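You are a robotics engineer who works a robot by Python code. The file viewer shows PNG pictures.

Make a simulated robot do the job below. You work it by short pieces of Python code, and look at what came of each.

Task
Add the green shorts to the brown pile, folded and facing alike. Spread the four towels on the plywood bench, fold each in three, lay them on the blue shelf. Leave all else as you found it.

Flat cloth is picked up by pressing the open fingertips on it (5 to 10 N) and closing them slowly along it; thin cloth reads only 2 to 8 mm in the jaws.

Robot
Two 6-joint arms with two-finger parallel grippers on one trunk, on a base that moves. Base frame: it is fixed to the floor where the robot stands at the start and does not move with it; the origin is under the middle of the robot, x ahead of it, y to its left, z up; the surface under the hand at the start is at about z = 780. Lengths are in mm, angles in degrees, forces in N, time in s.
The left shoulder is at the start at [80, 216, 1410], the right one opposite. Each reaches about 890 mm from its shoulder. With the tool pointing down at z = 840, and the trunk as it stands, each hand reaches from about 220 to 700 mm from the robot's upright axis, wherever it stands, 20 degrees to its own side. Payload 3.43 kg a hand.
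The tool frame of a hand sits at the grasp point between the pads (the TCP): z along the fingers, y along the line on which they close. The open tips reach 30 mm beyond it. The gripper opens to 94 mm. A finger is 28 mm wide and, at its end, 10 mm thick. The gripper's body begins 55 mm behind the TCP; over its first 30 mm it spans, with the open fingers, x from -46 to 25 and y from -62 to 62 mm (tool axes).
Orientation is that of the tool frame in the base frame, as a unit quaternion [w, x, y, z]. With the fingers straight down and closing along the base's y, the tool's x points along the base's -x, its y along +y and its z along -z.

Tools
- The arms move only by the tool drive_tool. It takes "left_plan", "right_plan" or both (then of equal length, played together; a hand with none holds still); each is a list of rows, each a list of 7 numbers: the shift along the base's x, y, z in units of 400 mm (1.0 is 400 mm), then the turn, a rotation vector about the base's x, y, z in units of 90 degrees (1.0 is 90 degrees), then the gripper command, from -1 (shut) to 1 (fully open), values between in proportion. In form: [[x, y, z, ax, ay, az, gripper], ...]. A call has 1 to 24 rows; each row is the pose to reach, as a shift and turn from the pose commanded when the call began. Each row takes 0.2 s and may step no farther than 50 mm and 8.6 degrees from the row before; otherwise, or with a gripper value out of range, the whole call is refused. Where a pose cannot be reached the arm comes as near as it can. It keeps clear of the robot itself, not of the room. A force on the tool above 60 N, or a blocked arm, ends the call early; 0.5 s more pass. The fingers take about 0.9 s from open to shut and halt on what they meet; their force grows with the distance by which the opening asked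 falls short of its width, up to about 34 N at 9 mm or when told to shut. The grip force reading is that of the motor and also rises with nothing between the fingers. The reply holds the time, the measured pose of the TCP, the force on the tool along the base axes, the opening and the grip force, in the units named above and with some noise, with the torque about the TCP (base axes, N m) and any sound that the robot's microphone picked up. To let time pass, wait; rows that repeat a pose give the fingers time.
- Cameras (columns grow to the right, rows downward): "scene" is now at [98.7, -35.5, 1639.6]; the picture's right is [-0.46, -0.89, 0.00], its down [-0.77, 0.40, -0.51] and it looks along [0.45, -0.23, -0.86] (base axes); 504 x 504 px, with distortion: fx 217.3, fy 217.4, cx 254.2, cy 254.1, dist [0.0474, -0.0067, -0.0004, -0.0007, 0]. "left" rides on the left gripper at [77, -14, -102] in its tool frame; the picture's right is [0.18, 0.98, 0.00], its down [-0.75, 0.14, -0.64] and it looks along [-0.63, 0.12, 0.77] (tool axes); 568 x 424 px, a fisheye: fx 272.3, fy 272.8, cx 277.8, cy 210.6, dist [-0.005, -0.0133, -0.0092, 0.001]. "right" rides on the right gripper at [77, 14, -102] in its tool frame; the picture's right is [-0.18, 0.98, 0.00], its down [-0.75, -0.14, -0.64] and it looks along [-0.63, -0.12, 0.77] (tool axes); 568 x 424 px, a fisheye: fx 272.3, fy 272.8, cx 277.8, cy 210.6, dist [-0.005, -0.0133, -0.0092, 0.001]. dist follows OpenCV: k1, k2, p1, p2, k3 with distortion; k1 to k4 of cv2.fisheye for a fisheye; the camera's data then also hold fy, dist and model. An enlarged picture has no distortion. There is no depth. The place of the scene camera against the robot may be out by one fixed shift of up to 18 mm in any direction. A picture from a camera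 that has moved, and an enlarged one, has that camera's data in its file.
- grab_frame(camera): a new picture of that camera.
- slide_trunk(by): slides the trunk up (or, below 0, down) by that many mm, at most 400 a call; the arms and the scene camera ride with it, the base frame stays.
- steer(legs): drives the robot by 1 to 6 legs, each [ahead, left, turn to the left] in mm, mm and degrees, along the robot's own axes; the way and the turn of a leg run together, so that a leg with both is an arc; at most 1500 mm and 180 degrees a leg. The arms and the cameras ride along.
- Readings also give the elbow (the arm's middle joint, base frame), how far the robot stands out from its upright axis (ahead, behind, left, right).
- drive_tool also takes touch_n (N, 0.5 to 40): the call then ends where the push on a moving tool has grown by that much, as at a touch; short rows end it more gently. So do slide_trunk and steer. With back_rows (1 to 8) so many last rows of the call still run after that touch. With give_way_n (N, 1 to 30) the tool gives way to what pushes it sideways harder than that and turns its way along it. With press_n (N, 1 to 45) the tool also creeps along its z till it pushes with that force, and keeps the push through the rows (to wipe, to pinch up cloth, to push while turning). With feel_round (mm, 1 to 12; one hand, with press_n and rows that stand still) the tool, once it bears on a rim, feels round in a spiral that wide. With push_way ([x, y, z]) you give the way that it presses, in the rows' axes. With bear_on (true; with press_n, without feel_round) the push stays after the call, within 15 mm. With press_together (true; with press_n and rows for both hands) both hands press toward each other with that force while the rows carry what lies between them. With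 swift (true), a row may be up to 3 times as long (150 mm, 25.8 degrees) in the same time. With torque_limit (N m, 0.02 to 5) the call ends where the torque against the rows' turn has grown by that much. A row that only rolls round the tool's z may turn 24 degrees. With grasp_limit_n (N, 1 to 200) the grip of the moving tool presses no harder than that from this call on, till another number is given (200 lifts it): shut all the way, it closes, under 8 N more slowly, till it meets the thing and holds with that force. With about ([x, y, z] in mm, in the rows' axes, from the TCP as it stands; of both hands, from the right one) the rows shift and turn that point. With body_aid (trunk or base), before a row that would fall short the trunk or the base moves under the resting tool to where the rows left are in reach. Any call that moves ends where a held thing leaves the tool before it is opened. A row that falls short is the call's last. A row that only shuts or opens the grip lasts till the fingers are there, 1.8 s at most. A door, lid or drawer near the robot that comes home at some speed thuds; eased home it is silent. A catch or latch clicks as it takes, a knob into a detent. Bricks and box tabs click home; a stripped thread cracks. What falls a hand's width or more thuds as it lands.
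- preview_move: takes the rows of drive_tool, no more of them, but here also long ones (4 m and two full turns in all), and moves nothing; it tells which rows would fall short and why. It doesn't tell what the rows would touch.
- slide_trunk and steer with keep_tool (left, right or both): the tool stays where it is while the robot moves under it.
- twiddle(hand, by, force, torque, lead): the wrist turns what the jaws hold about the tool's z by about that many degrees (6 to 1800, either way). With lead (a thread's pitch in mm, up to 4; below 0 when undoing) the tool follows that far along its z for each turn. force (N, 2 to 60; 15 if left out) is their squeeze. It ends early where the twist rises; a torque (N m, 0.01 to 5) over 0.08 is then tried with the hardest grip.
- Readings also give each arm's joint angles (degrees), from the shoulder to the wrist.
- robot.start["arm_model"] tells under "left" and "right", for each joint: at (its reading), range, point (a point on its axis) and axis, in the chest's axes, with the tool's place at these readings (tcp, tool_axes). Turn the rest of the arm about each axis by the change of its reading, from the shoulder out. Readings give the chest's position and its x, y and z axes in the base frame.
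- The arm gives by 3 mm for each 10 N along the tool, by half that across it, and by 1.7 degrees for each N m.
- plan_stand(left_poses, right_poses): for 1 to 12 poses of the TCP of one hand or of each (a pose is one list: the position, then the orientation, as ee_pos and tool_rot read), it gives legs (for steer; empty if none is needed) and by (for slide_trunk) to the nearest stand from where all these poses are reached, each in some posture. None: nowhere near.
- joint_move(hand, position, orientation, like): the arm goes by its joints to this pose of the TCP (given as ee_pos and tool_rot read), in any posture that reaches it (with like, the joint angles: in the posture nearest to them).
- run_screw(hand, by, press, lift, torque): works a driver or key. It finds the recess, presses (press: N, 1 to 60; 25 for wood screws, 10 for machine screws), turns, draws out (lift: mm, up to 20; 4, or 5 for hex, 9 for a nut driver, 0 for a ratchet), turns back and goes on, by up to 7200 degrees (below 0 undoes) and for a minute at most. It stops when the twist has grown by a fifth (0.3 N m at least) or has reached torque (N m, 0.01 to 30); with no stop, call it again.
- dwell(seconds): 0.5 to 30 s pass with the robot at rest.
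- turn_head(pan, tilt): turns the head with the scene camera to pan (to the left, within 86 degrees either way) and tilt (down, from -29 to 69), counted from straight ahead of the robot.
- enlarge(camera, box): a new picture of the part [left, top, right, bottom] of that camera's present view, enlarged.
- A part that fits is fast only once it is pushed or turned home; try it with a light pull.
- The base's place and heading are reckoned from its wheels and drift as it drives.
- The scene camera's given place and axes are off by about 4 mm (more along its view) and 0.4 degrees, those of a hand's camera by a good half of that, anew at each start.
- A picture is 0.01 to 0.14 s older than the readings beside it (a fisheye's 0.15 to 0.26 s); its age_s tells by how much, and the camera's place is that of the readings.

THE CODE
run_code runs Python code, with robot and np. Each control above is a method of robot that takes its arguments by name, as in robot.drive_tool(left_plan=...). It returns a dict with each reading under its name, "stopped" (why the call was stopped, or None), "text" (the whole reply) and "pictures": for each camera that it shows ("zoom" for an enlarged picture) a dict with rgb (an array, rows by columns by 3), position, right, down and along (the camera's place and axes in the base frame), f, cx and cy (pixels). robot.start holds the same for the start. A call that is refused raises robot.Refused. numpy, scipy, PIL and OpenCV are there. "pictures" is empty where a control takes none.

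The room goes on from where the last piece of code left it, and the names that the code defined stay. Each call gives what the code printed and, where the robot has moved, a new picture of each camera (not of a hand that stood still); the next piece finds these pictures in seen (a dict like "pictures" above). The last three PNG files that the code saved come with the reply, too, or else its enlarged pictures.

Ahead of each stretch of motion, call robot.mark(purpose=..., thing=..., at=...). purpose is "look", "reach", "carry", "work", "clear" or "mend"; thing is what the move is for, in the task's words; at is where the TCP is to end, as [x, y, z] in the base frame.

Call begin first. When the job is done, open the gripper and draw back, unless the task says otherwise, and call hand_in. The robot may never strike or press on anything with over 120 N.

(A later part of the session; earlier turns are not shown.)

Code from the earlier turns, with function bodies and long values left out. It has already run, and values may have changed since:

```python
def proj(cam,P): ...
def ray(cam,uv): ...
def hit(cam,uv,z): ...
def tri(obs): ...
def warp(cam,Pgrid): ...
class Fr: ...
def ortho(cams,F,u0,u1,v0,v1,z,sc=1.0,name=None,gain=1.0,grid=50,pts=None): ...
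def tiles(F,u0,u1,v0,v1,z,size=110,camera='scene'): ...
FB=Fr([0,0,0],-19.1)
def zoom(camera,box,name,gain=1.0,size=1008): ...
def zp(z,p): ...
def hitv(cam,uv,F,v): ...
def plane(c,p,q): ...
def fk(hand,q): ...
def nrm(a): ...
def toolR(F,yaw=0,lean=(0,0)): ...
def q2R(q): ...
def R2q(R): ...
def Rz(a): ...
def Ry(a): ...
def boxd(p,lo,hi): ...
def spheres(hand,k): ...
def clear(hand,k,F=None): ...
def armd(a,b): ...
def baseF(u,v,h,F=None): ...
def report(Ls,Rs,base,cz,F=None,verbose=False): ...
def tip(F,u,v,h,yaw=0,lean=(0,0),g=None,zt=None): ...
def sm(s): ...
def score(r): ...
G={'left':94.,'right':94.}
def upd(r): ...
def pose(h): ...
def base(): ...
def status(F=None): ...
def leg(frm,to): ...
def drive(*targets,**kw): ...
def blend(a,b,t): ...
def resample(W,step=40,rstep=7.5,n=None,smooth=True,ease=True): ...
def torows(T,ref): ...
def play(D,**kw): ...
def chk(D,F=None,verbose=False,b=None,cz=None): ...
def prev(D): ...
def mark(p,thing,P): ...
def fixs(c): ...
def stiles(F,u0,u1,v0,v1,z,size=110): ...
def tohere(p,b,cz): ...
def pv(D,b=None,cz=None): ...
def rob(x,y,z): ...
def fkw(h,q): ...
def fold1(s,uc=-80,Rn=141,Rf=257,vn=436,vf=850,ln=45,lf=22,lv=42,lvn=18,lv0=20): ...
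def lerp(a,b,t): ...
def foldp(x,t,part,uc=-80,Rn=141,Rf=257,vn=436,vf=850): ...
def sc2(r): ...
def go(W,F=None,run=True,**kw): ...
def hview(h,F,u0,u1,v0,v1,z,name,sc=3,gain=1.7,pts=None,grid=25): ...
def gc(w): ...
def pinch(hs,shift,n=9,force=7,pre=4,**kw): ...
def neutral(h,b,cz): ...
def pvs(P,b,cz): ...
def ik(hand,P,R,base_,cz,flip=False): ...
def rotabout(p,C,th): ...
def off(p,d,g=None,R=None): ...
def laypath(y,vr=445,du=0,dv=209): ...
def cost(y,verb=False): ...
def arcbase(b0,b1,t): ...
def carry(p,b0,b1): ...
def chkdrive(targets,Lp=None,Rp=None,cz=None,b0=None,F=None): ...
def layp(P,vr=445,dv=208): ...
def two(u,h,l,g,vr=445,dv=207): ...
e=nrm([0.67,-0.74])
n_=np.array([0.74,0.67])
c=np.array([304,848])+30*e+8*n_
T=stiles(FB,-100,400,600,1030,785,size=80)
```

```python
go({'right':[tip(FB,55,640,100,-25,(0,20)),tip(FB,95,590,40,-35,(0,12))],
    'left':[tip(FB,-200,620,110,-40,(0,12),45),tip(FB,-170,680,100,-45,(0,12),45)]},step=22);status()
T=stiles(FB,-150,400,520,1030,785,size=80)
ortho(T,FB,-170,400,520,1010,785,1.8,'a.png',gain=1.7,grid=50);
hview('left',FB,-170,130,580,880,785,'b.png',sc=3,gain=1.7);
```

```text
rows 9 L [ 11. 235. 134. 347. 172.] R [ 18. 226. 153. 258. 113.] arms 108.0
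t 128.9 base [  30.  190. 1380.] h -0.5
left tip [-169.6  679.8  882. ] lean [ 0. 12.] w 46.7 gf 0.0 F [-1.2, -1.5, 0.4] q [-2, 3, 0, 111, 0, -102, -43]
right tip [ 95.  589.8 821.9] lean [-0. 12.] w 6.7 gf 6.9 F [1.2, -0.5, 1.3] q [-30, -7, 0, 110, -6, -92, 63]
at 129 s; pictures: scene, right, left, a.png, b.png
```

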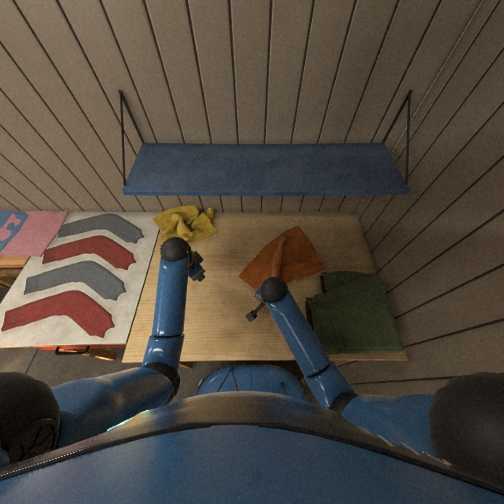

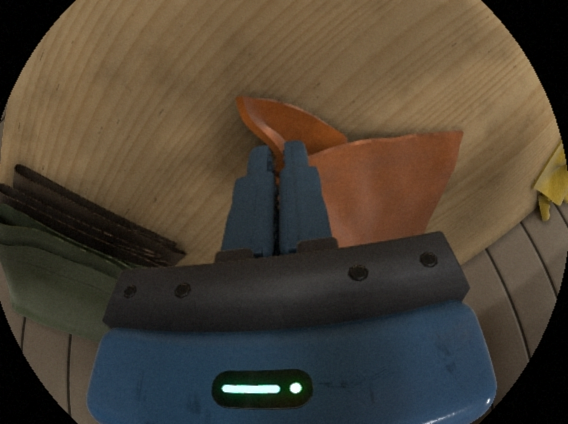

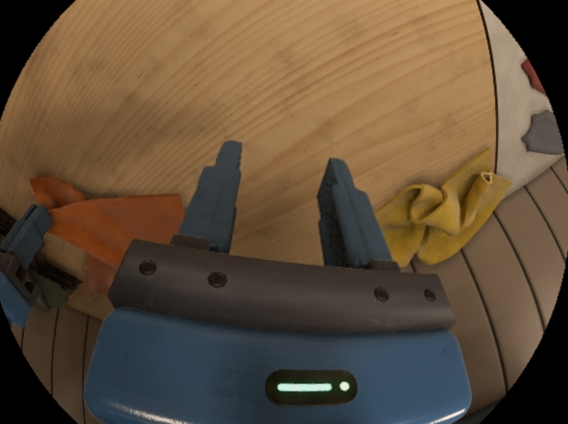

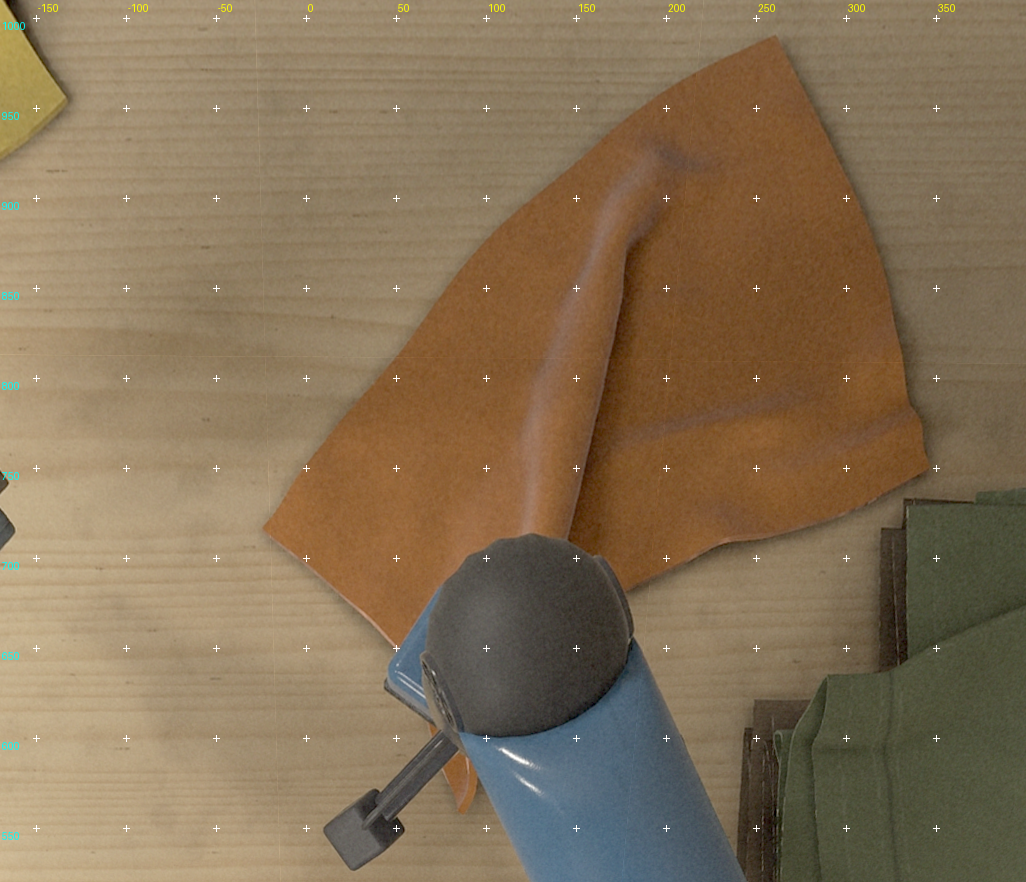

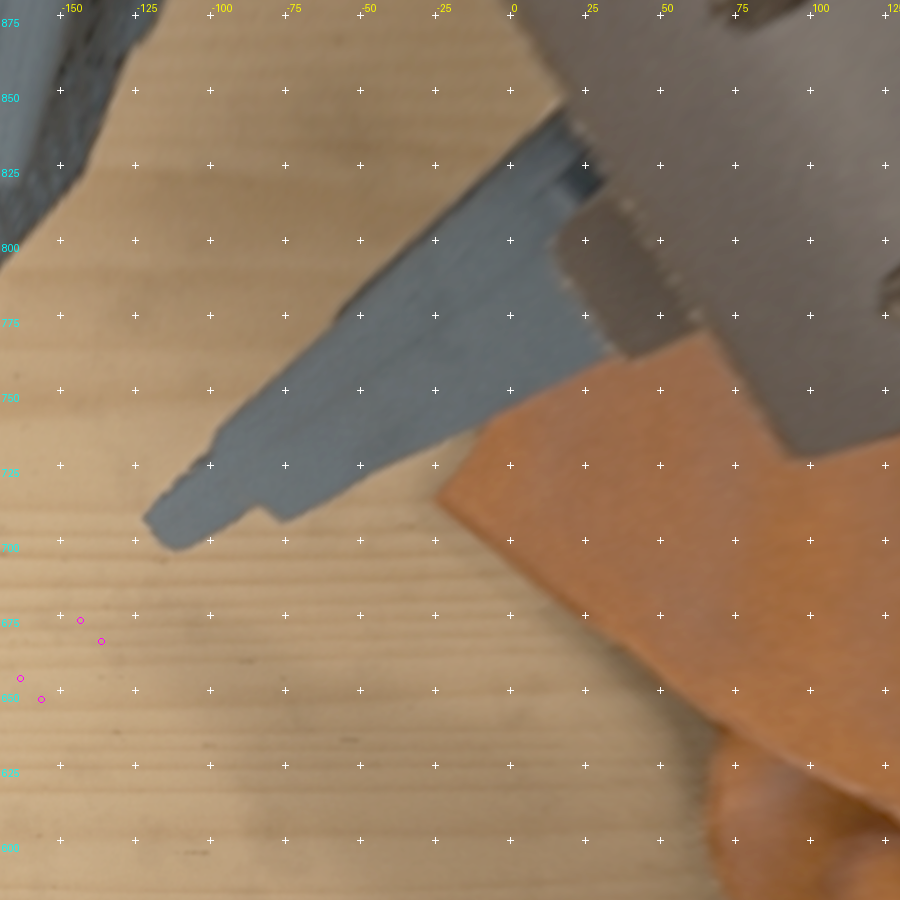

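```python
def pinch(hs,shift=None,n=7,force=7,pre=3,**kw):
    shift=shift or {};plans={}
    for h in hs:
        w=G[h];s=np.asarray(shift.get(h,np.zeros(3)),float)
        if np.linalg.norm(s)<1: s=1.5*pose(h)[1][:,1]
        rows=[[0,0,0,0,0,0,gc(w)] for _ in range(pre)]
        for i in range(1,n+1):
            t=i/n;rows.append([*map(float,s*t/400),0,0,0,gc(w*(1-t))])
        rows+=[list(rows[-1]) for _ in range(2)]
        plans[h+'_plan']=rows
    r=upd(robot.drive_tool(**plans,press_n=force,**kw))
    for h in hs: G[h]=0.
    return r
A_=np.array([-24,715.]);e=nrm([.77,-.63]);n_=np.array([.63,.77]);c=A_+33*e+19*n_;print(c)
mark('reach','orange towel',FB.w(*c,815))
go({'left':[tip(FB,c[0]-20,c[1],50,-39,(0,4),44),tip(FB,*c,20,-39,(0,0),44),tip(FB,*c,5,-39,(0,0),44)],
    'right':[tip(FB,95,590,40,-35,(-16,24))]*3},step=30);status()
pinch(['left']);status()
z=zoom('left',[150,40,410,260],'b.png',1.8)
```

```text
[ 13.51059087 708.73315292]
rows 9 L [ 14.  85. 103. 296.  87.] R [ 24. 235. 248. 235.  88.] arms 59.0
t 131.1 base [  29.  190. 1380.] h -0.5
left tip [ 13.2 708.5 787.3] lean [-0.  0.] w 43.8 gf 0.0 F [-0.7, -0.1, 1.5] q [-24, 20, 0, 70, 0, -91, -14]
right tip [ 95.1 590.2 822.4] lean [-17.  25.] w 6.6 gf 6.5 F [-0.2, -1.0, 0.9] q [-22, -18, 0, 115, 6, -69, 55]
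t 138.8 base [  30.  189. 1380.] h -0.5
left tip [ 13.2 709.1 784. ] lean [0. 0.] w 7.4 gf 4.2 F [-1.7, -1.7, 7.1] q [-24, 21, 0, 70, 0, -90, -14]
right tip [ 95.  590.4 822.2] lean [-17.  25.] w 6.6 gf 6.6 F [2.3, 0.1, -0.1] q [-22, -18, 0, 115, 6, -69, 55]
at 139 s; pictures: scene, right, left, b.png
```

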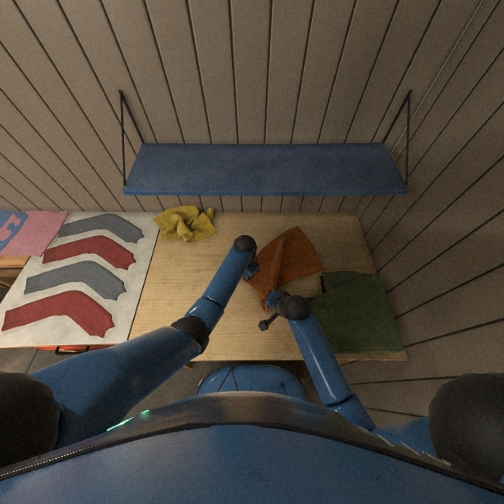

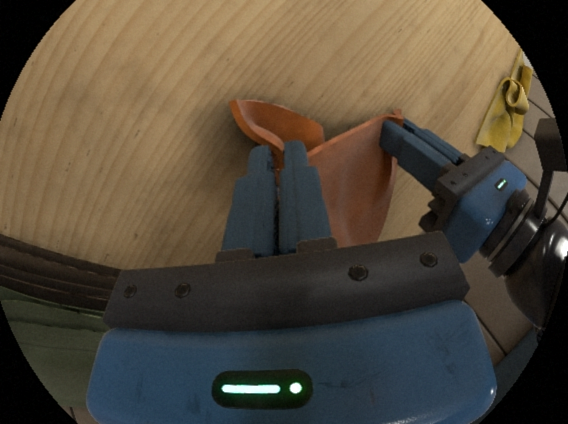

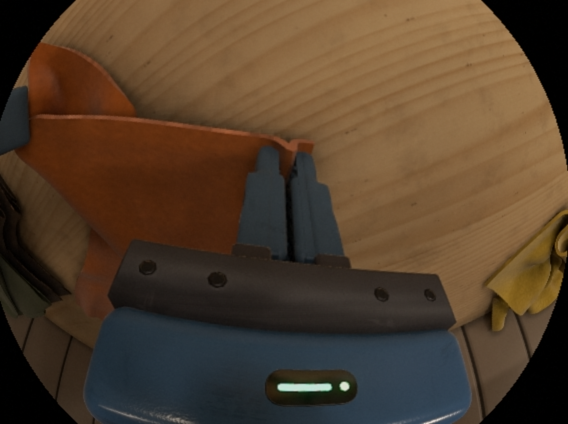

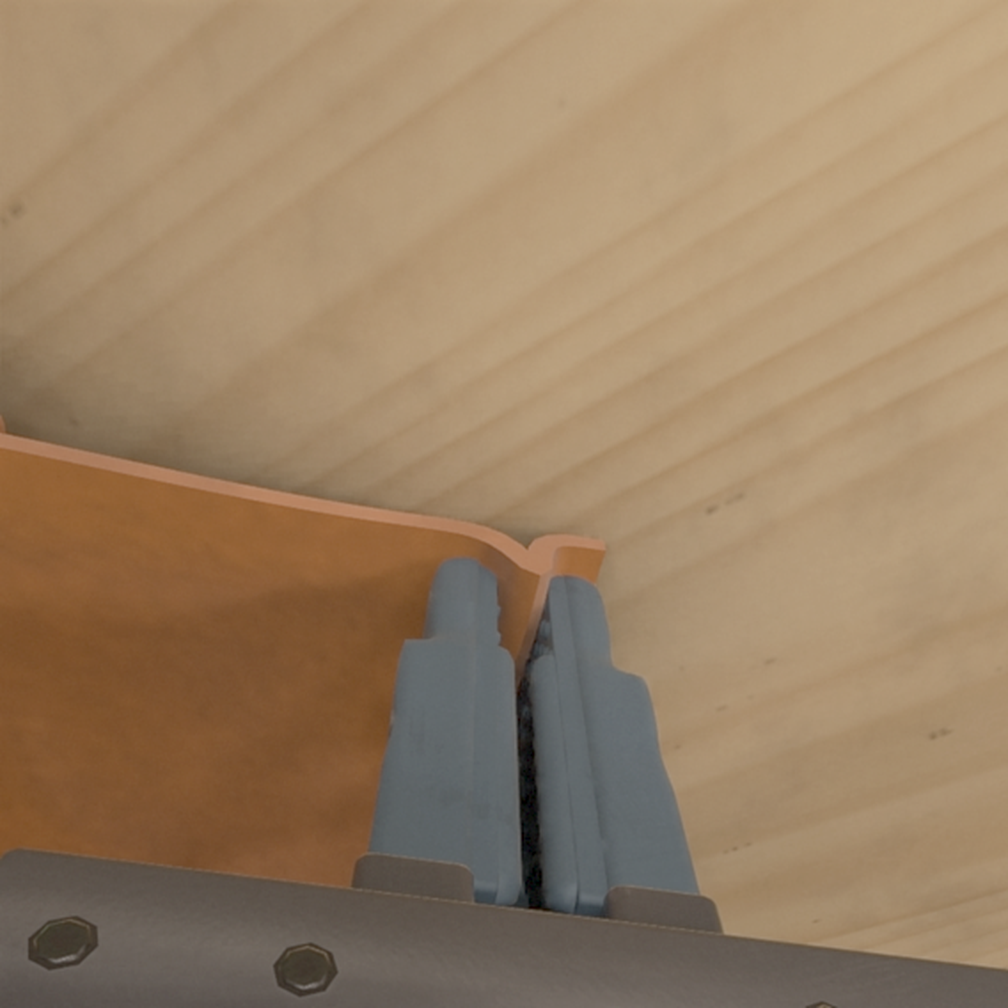

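```python
def pair(cu,cv,h,d,ang=0,lean=0,yaws=(0,0),g=None,lu=0,F=None,zt=None):
    "two fingertips d apart about (cu,cv); ang turns the line CCW; lean points the tips ahead of the line; lu tips them toward each other"
    F=F or FB;a=np.radians(ang);e=np.array([np.cos(a),np.sin(a)]);n=np.array([-np.sin(a),np.cos(a)]);c=np.array([cu,cv])
    return (tip(F,*(c-e*d/2),h,ang+yaws[0],tuple(n*lean+e*lu),g,zt),tip(F,*(c+e*d/2),h,ang+yaws[1],tuple(n*lean-e*lu),g,zt))
def pairs(P): return {'left':[p[0] for p in P],'right':[p[1] for p in P]}
mark('work','orange towel',FB.w(50,440,825))
upd(robot.slide_trunk(by=70))
P=[pair(10,680,170,147,-35,15,(5,10),lu=10),pair(-70,730,250,147,-5,24,(0,10),lu=10),pair(-60,680,260,147,3,24,(0,10),lu=10),pair(-30,560,130,147,2,12,(0,10),lu=10),pair(-22,480,45,147,0,6,(0,10),lu=10),pair(-22,436,14,147,0,5,(0,10),lu=10)]
go(pairs(P),step=32,rstep=6);status()
T=stiles(FB,-200,240,400,900,785,size=80)
ortho(T,FB,-240,280,370,900,785,1.9,'a.png',gain=1.7,grid=50);
```

```text
rows 22 L [ 13.  96.  67. 297.  85.] R [  9. 210. 110. 191.  86.] arms 48.0
t 145.2 base [  29.  190. 1450.] h -0.5
left tip [-95.4 438.  797.3] lean [10.  6.] w 4.2 gf 34.6 F [-1.0, -6.0, -0.2] q [-18, -31, 0, 111, 8, -71, 16]
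right tip [ 49.8 436.4 796.9] lean [-10.   5.] w 6.4 gf 6.3 F [-0.2, 2.5, 1.9] q [-47, -21, 0, 105, 4, -73, 36]
at 145 s; pictures: scene, right, left, a.png
```

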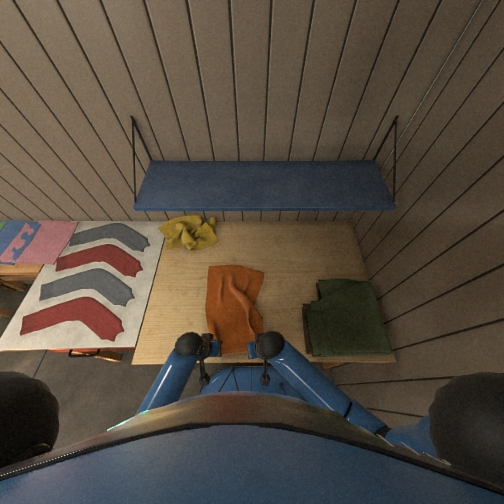

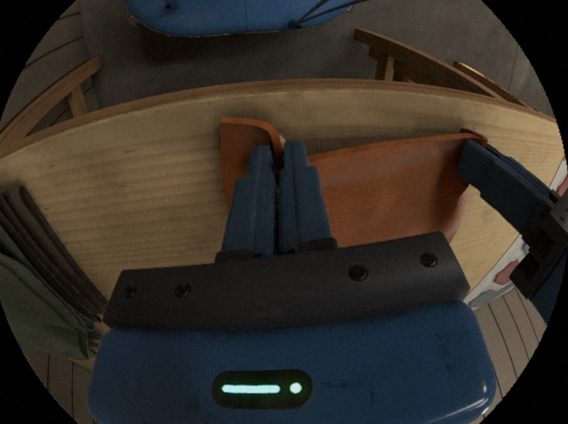

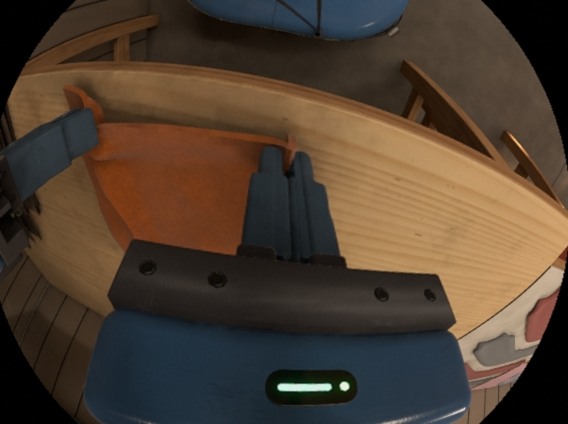

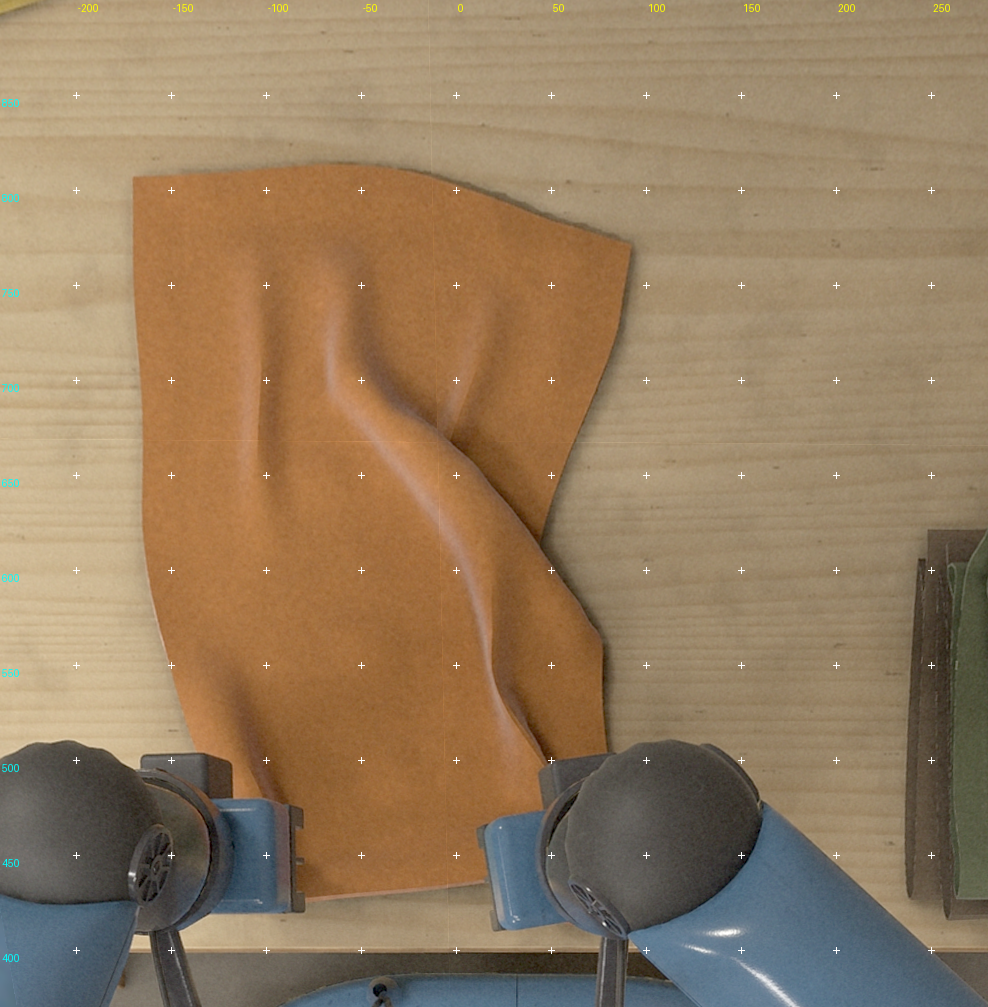

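```python
mark('clear','orange towel',FB.w(170,520,900))
play(resample(pairs([pair(-22,436,14,147,0,5,(0,10),lu=10,g=40)]),n=3,ease=False))
go(pairs([pair(-22,440,45,170,0,5,(0,10),lu=10,g=44),pair(-25,500,90,400,0,8,(0,0),lu=0,g=44)]),step=35);status()
def look(u0=-240,u1=280,v0=370,v1=900,z=785,name='a.png',sc=1.9,gain=1.7,size=80,F=None):
    F=F or FB;T=stiles(F,u0+30,u1-30,v0+20,v1-20,z,size=size)
    return ortho(T,F,u0,u1,v0,v1,z,sc,name,gain=gain,grid=50)
look();
```

```text
rows 6 L [  7. 248. 317. 543. 100.] R [ 11. 225. 317. 189. 101.] arms 64.0
t 148.9 base [  30.  190. 1450.] h -0.5
left tip [-225.2  499.7  871.6] lean [-0.  8.] w 43.0 gf 0.1 F [2.2, -1.9, -0.1] q [12, -25, 0, 121, 2, -89, -11]
right tip [175.5 499.4 871.9] lean [-0.  8.] w 43.8 gf 0.1 F [-0.5, -0.1, -1.1] q [-20, -23, 0, 120, -3, -90, 19]
at 149 s; pictures: scene, right, left, a.png
```

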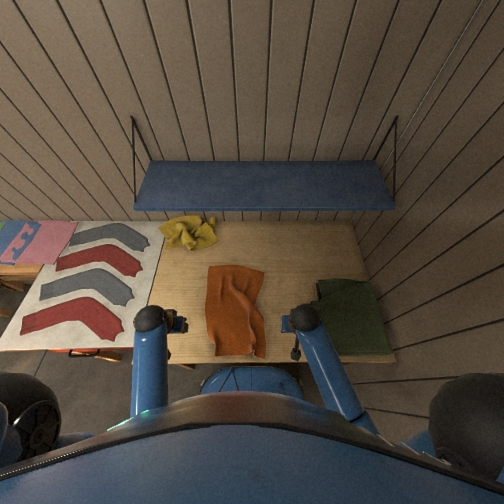

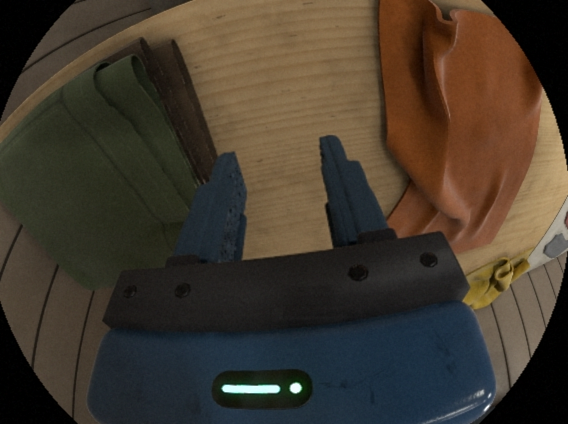

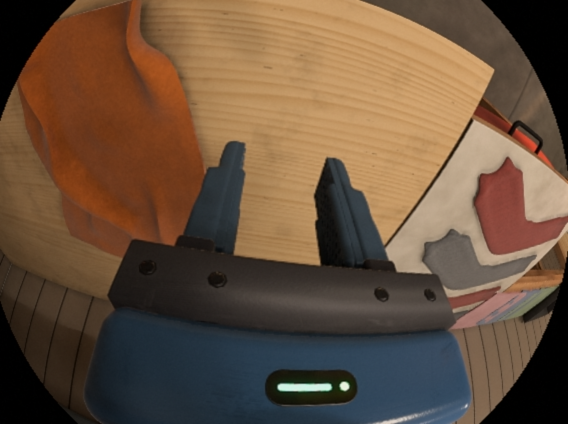

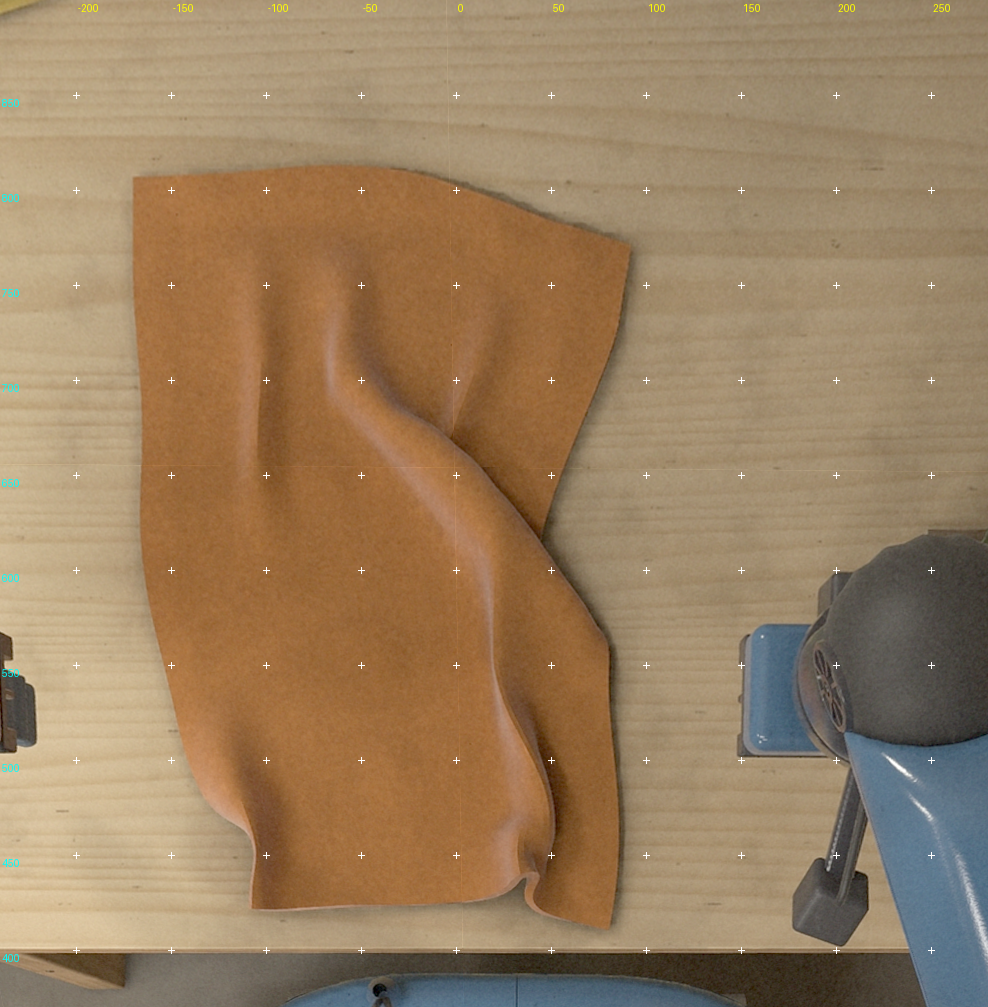

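```python
def slide(moves,force=5,step=14,pre=2,lift=None):
    "moves: {hand:(world shift, end opening or None, yaw change)}; slides under a constant press"
    n=int(np.ceil(max(max(np.linalg.norm(m[0])/step,abs(m[2])/5,abs((m[1] or G[h])-G[h])/8) for h,m in moves.items())));n=min(max(n,2),23-pre);plans={}
    for h,(s,g,yaw) in moves.items():
        w=G[h];g=w if g is None else g
        plans[h+'_plan']=[[0,0,0,0,0,0,gc(w)] for _ in range(pre)]+[[*map(float,np.asarray(s)*i/n/400),0,0,float(yaw*i/n/90),gc(w+(g-w)*i/n)] for i in range(1,n+1)]
        plans[h+'_plan'].append(list(plans[h+'_plan'][-1]));G[h]=g
    return upd(robot.drive_tool(**plans,press_n=force))
def uv(du,dv,F=None): F=F or FB;return du*F.u+dv*F.v
mark('work','orange towel',FB.w(190,520,815))
go({'right':[tip(FB,100,500,50,75,(0,2),80),tip(FB,66,500,25,90,(0,0),80),tip(FB,66,500,5,90,(0,0),80)]},step=30);status()
slide({'right':(uv(120,18),None,0)});status()
go({'right':[tip(FB,186,520,30,90),tip(FB,205,560,70,90)]},step=30)
look();
```

```text
rows 14 L [  7. 284. 317. 543. 170.] R [ 18. 165. 293. 225.  87.] arms 180.0
t 152.0 base [  30.  190. 1450.] h -0.5
left tip [-224.9  499.6  871.4] lean [-0.  8.] w 43.0 gf 0.1 F [2.2, -1.9, 0.3] q [12, -25, 0, 121, 1, -89, -11]
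right tip [ 65.4 500.3 787. ] lean [0. 0.] w 78.9 gf 0.0 F [-0.5, -1.6, 0.0] q [-38, -9, 0, 94, 0, -85, -52]
t 154.7 base [  29.  189. 1450.] h -0.5
left tip [-225.2  499.3  871.4] lean [-0.  8.] w 43.0 gf 0.0 F [2.2, -1.9, 0.3] q [12, -25, 0, 121, 1, -89, -11]
right tip [184.8 519.3 784. ] lean [-0.  0.] w 78.9 gf 0.1 F [0.3, 2.4, 4.8] q [-14, -14, 0, 98, 0, -84, -76]
rows 4 L [  7. 284. 317. 543. 169.] R [ 18. 193. 228. 250.  98.] arms 300.0
at 156 s; pictures: scene, right, a.png
```

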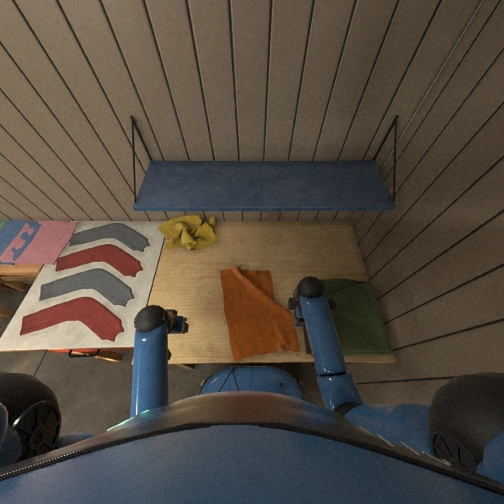

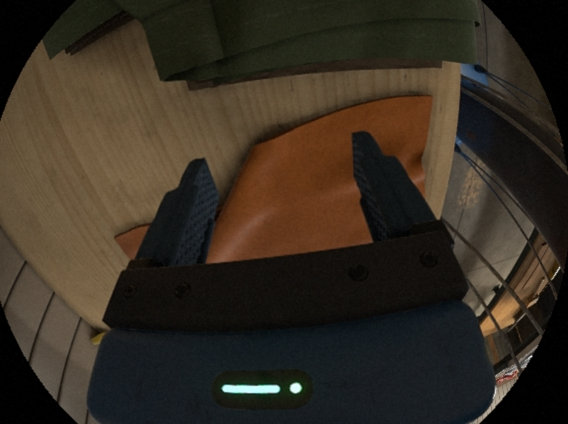

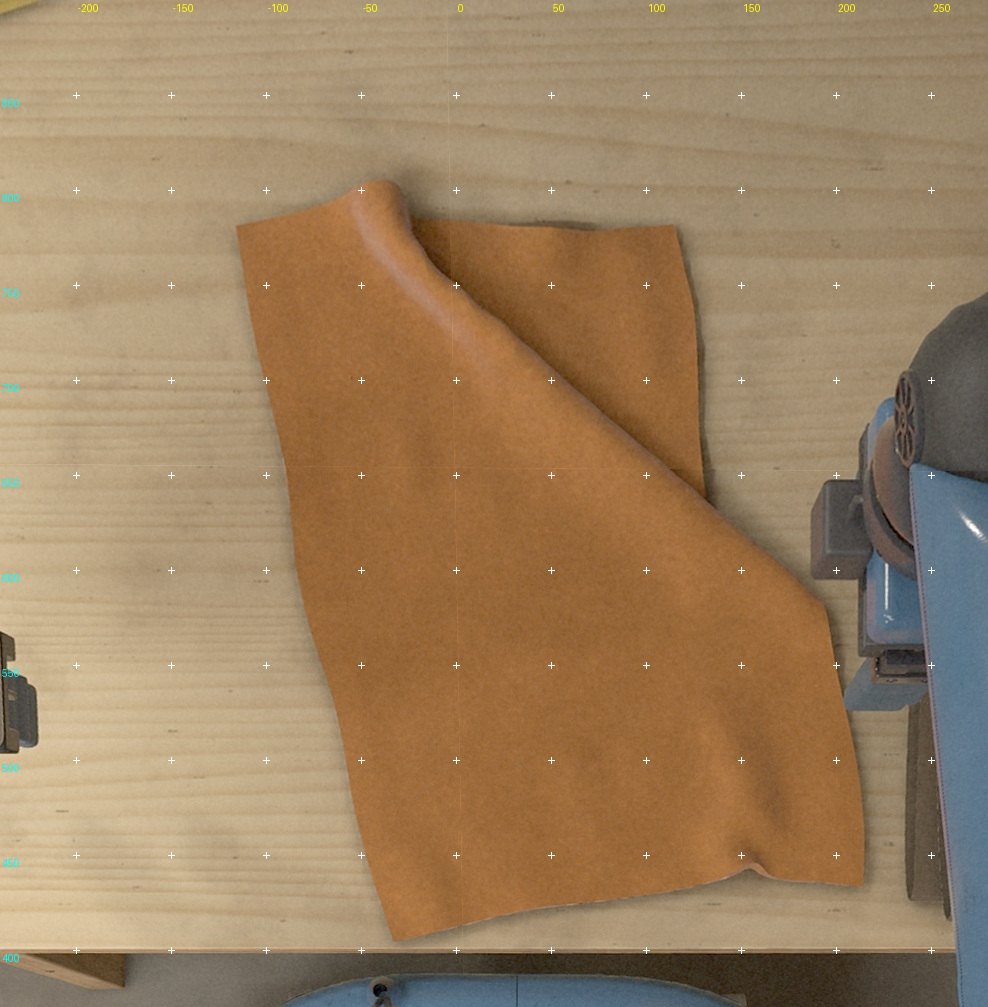

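```python
upd(robot.slide_trunk(by=-60,keep_tool='both'))
mark('work','orange towel',FB.w(140,822,815))
go({'right':[tip(FB,130,700,60,20,(0,8),40),tip(FB,88,762,25,0,(0,8),30),tip(FB,88,762,6,0,(0,8),30)]},step=30);status()
slide({'right':(uv(48,60),None,0)});status()
go({'right':[tip(FB,138,818,30,0,(0,10)),tip(FB,235,760,75,0,(0,15))]},step=30)
look();
```

```text
rows 14 L [  8. 336. 317. 543. 170.] R [  8.  73.  89. 259.  86.] arms 256.0
t 161.0 base [  30.  190. 1389.] h -0.5
left tip [-224.8  499.5  871.8] lean [-0.  8.] w 43.0 gf 0.1 F [0.9, -0.8, 0.0] q [12, -24, 0, 132, 1, -100, -10]
right tip [ 87.6 761.8 788.3] lean [0. 8.] w 30.1 gf 0.1 F [1.0, -0.5, 1.2] q [-19, 22, 0, 66, -3, -81, 19]
t 163.0 base [  30.  190. 1389.] h -0.5
left tip [-224.8  499.8  871.6] lean [-0.  8.] w 43.0 gf 0.1 F [1.0, -0.8, -0.1] q [12, -24, 0, 132, 1, -100, -10]
right tip [135.7 821.8 786.1] lean [-0.  8.] w 30.1 gf 0.3 F [-1.2, 0.5, 0.5] q [-12, 32, 0, 49, -2, -74, 12]
rows 6 L [  8. 335. 317. 543. 170.] R [ 26.  48.  52. 225.  98.] arms 298.0
at 165 s; pictures: scene, right, a.png
```

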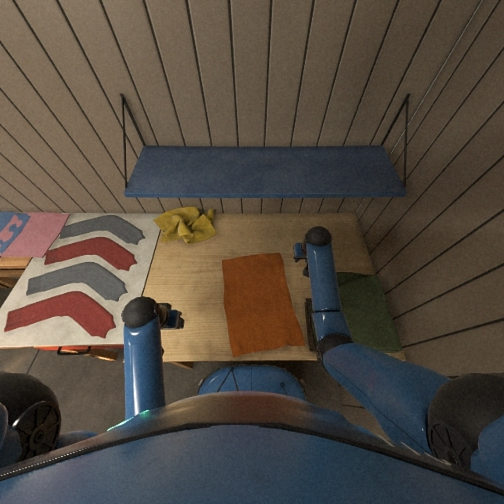

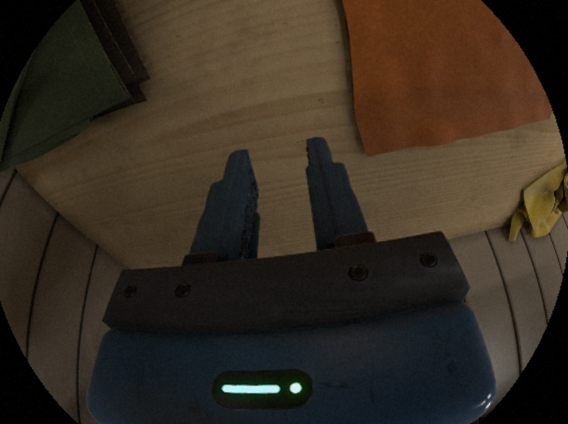

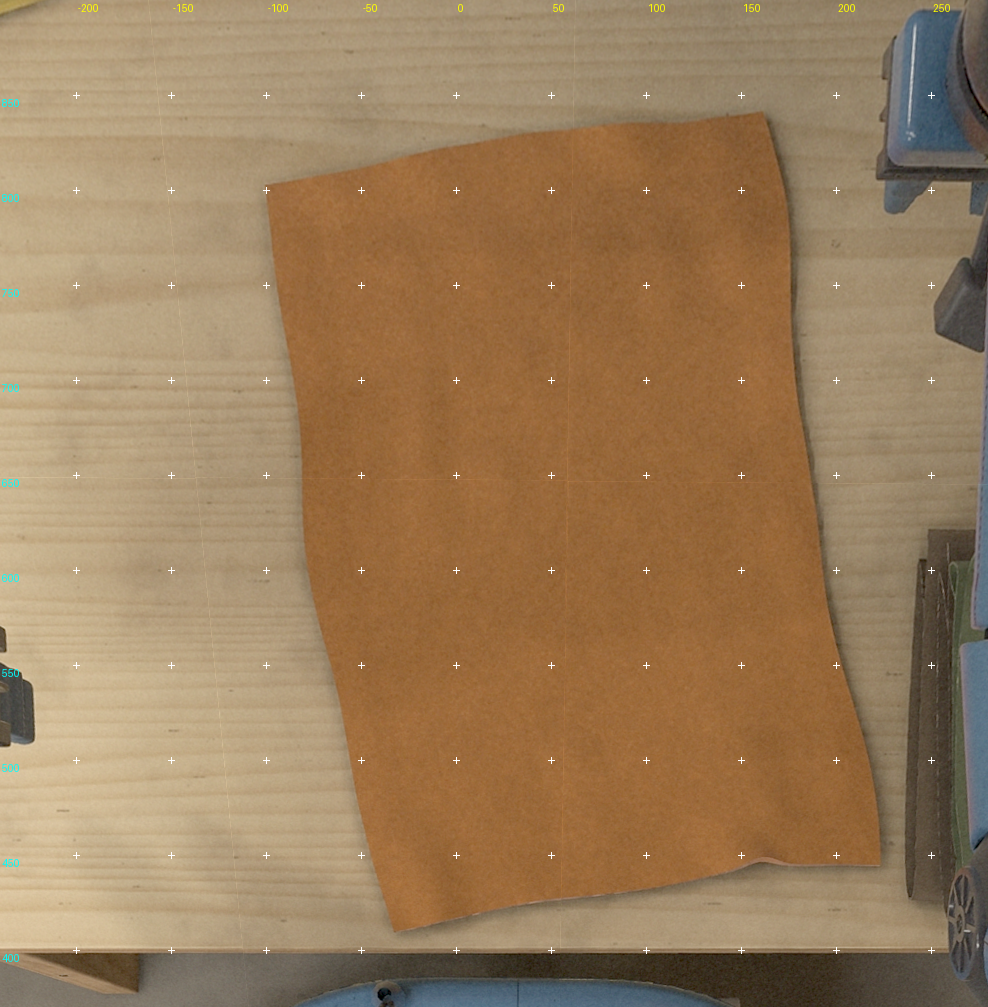

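```python
def towelframe(A,B,C,D):
    A,B,C,D=map(lambda p:np.array(p,float),(A,B,C,D));ax=(C+D-A-B)/2;L=np.linalg.norm(ax)
    ang=np.degrees(np.arctan2(-ax[0],ax[1]));F=Fr(FB.w(*((A+B)/2),0),FB.ang+ang)
    print('L',round(L),'ang',round(ang,1),[F.l(FB.w(*p,0))[:2].round() for p in(A,B,C,D)]);return F,L
FT,LT=towelframe((-33,410),(223,445),(161,841),(-100,803))
def P2(F,xs,y,h,lean,g=None,ys=(0,0)):
    return (tip(F,xs[0],y+ys[0],h,-90,(0,lean),g),tip(F,xs[1],y+ys[1],h,90,(0,lean),g))
def nearfold(F,xs,y0,y1,l1=-35):
    c=(y0+y1)/2;R=(y1-y0)/2
    return [P2(F,xs,c-R*np.cos(p),R*.85*np.sin(p)+6+16*p/np.pi,l) for p,l in zip(np.radians([25,55,90,120,150,180]),[5,5,2,l1*.25,l1*.65,l1])]
W=[P2(FT,(-108,108),12,3,5)]+nearfold(FT,(-108,108),26,232)
for cz in (1420,1389,1360):
  for b_ in ((30,190,0),(70,190,0),(90,185,8),(90,205,8)):
    print(cz,b_,report([w[0] for w in W],[w[1] for w in W],baseF(*b_),cz),pvs(pairs(W),baseF(*b_),cz))
```

```text
L 400 ang 9.3 [array([-129.,    3.]), array([129.,  -3.]), array([132., 397.]), array([-132.,  402.])]
1420 (30, 190, 0) [  2.  17.  84. 261.  60.   2.  -8.  54. 226.  60. 124.] right hand would fall short: row 8 (row 8: the arm is stretched; short by 6.0 mm and 2.0 degrees; the last pos
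1420 (70, 190, 0) [  1.  23.  84. 261.  60.   3. -15.  54. 166.  60. 124.] right hand would fall short: row 8 (row 8: the arm is stretched; short by 9.0 mm and 2.0 degrees; the last pos
1420 (90, 185, 8) [  3.  -4.  84. 261.  60.   1.   2.  54. 139.  60. 124.] left hand would fall short: row 8 (row 8: the arm is stretched; short by 5.0 mm and 1.0 degrees; the last pose
1420 (90, 205, 8) [  1.  12.  84. 261.  60.  -0.  17.  54. 122.  60. 124.] ok
1389 (30, 190, 0) [ -3.  36.  84. 261.  60.  -4.  11.  54. 226.  60. 124.] left hand would fall short: row 6, 7, 8 (row 6: joint 5 at its end (1 is at the shoulder); short by 19.0 mm an
1389 (70, 190, 0) [ -5.  42.  84. 261.  60.  -3.   3.  54. 164.  60. 124.] left hand would fall short: row 6, 7, 8 (row 6: joint 5 at its end (1 is at the shoulder); short by 26.0 mm an
1389 (90, 185, 8) [ -3.  15.  84. 261.  60.  -4.  21.  54. 136.  60. 124.] left hand would fall short: row 6, 7, 8 (row 6: joint 5 at its end (1 is at the shoulder); short by 19.0 mm an
1389 (90, 205, 8) [ -4.  31.  84. 261.  60.  -6.  36.  54. 118.  60. 124.] left hand would fall short: row 6, 7, 8 (row 6: joint 5 at its end (1 is at the shoulder); short by 26.0 mm an
1360 (30, 190, 0) [ -8.  53.  84. 261.  60.  -9.  27.  54. 226.  60. 124.] left hand would fall short: row 5, 6, 7, 8 (row 5: joint 5 at its end (1 is at the shoulder); short by 19.0 mm
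1360 (70, 190, 0) [-10.  59.  84. 261.  60.  -8.  20.  54. 163.  60. 124.] left hand would fall short: row 5, 6, 7, 8 (row 5: joint 5 at its end (1 is at the shoulder); short by 12.0 mm
1360 (90, 185, 8) [ -8.  31.  84. 261.  60.  -9.  38.  54. 135.  60. 124.] left hand would fall short: row 5, 6, 7, 8 (row 5: joint 5 at its end (1 is at the shoulder); short by 12.0 mm
1360 (90, 205, 8) [ -9.  48.  84. 261.  60. -11.  53.  54. 117.  60. 124.] left hand would fall short: row 5, 6, 7, 8 (row 5: joint 5 at its end (1 is at the shoulder); short by 12.0 mm
at 165 s; pictures: scene
```

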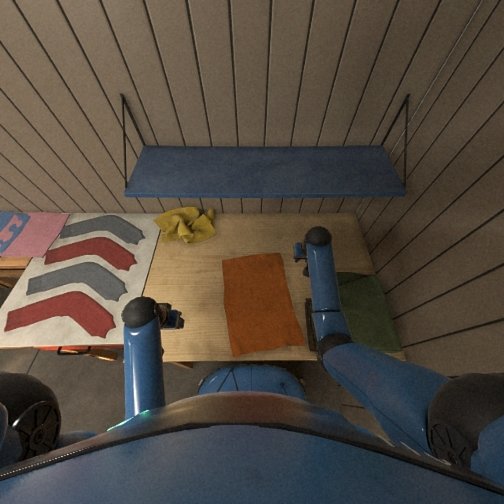

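```python
def nearfold(F,xs,y0,y1,l1=-30):
    c=(y0+y1)/2;R=(y1-y0)/2
    return [P2(F,xs,c-R*np.cos(p),R*.85*np.sin(p)+6+16*p/np.pi,l) for p,l in zip(np.radians([25,55,90,120,150,180]),[6,8,8,1,l1*.4,l1])]
W=nearfold(FT,(-108,108),26,232)
print(report([w[0] for w in W],[w[1] for w in W],*base()),pvs(pairs(W),*base()))
mark('reach','orange towel',FT.w(108,10,815))
go(pairs([P2(FT,(-160,125),60,70,6,34,(0,60)),P2(FT,(-108,108),13,28,4,34,(2,-3))]),step=35);status(FT)
hview('left',FT,-190,-30,-70,90,784,'a.png',sc=5)
hview('right',FT,30,190,-70,90,784,'b.png',sc=5);
```

```text
[  2.  57.  90. 278.  68.   2.  30.  75. 232.  68. 124.] ok
rows 17 L [  5. 274. 313. 521. 107.] R [ 15. 161.  97. 227. 107.] arms 124.0
t 168.5 base [-103. -224. 1389.] h -9.7
left tip [-107.6   14.9  809.7] lean [0. 4.] w 34.1 gf 0.0 F [-1.1, 1.7, 1.8] q [-51, -22, 0, 119, -4, -96, -29]
right tip [107.6  10.  809.7] lean [0. 4.] w 33.1 gf 0.0 F [-0.2, -0.7, 1.7] q [-15, -29, 0, 124, 0, -90, -85]
at 168 s; pictures: scene, right, left, a.png, b.png
```

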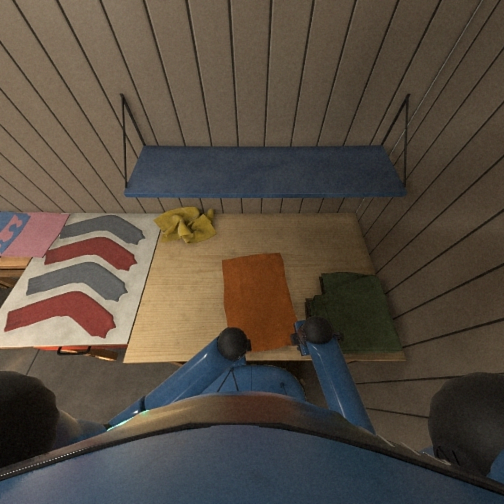

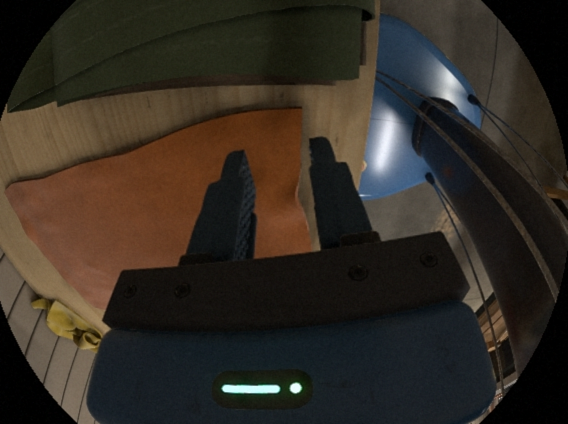

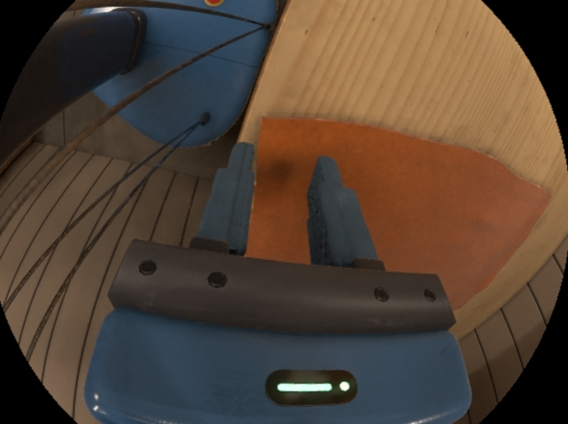

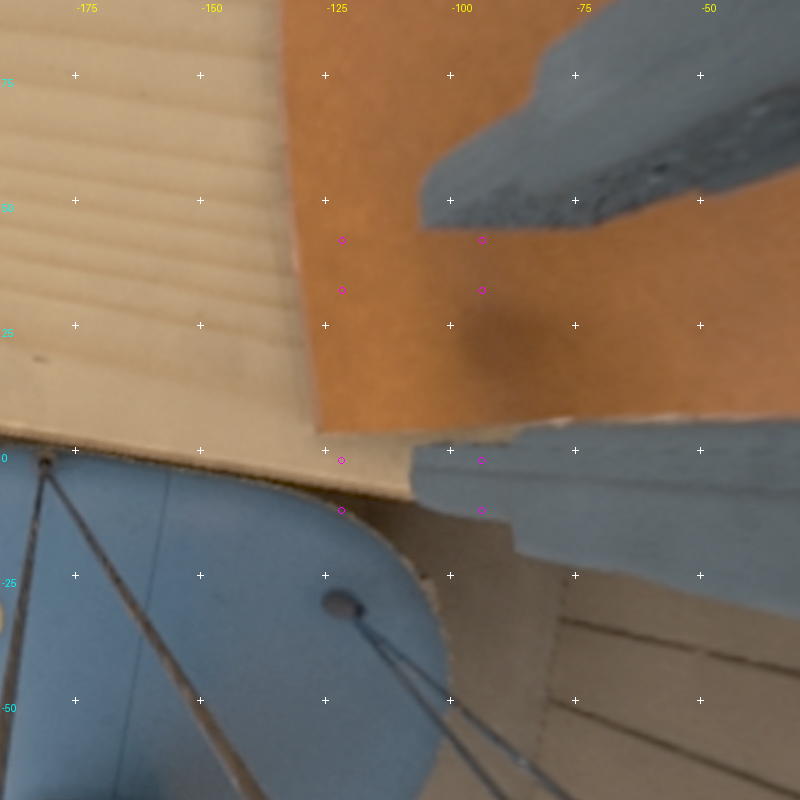

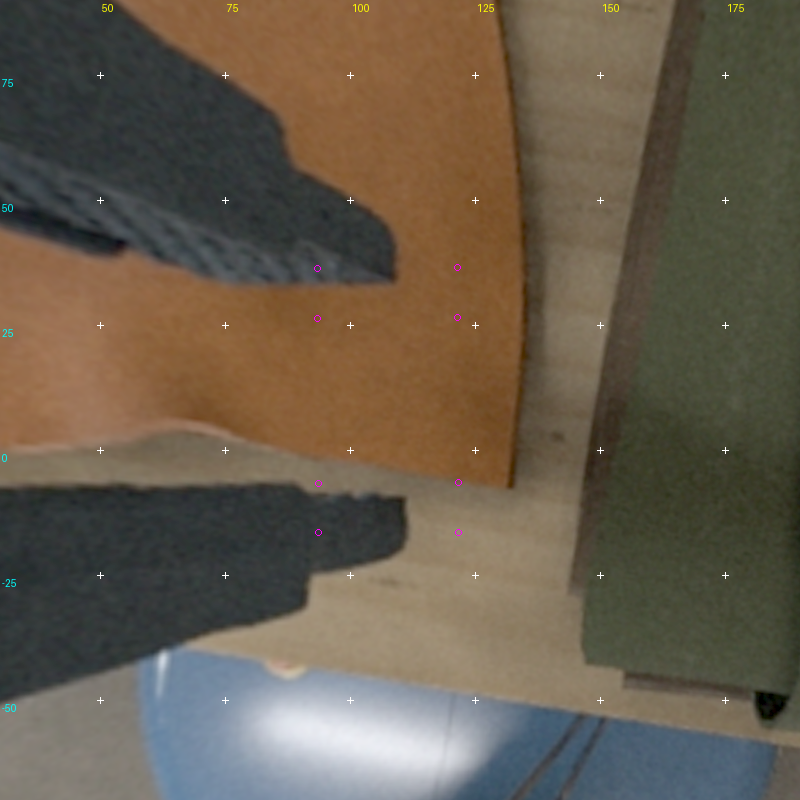

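```python
go(pairs([P2(FT,(-107,111),13,5,4,34,(3,-5))]),step=14)
pinch(['left','right'],{'left':14*FT.v,'right':14*FT.v},n=6,force=7);status(FT)
z=zoom('left',[200,90,380,250],'a.png',1.8)
z=zoom('right',[190,90,370,250],'b.png',2.0)
```

```text
rows 3 L [  5. 254. 379. 521.  84.] R [ 24. 277. 356. 226.  84.] arms 124.0
t 171.9 base [-103. -226. 1389.] h -9.8
left tip [-107.4   29.1  782.9] lean [0. 4.] w 4.5 gf 32.9 F [-5.0, 0.5, 5.9] q [-48, -20, 0, 113, -3, -91, -32]
right tip [110.8  21.2 782.8] lean [-0.  4.] w 6.1 gf 3.9 F [-3.3, 0.2, 7.3] q [-13, -26, 0, 118, 0, -87, -86]
at 172 s; pictures: scene, right, left, a.png, b.png
```

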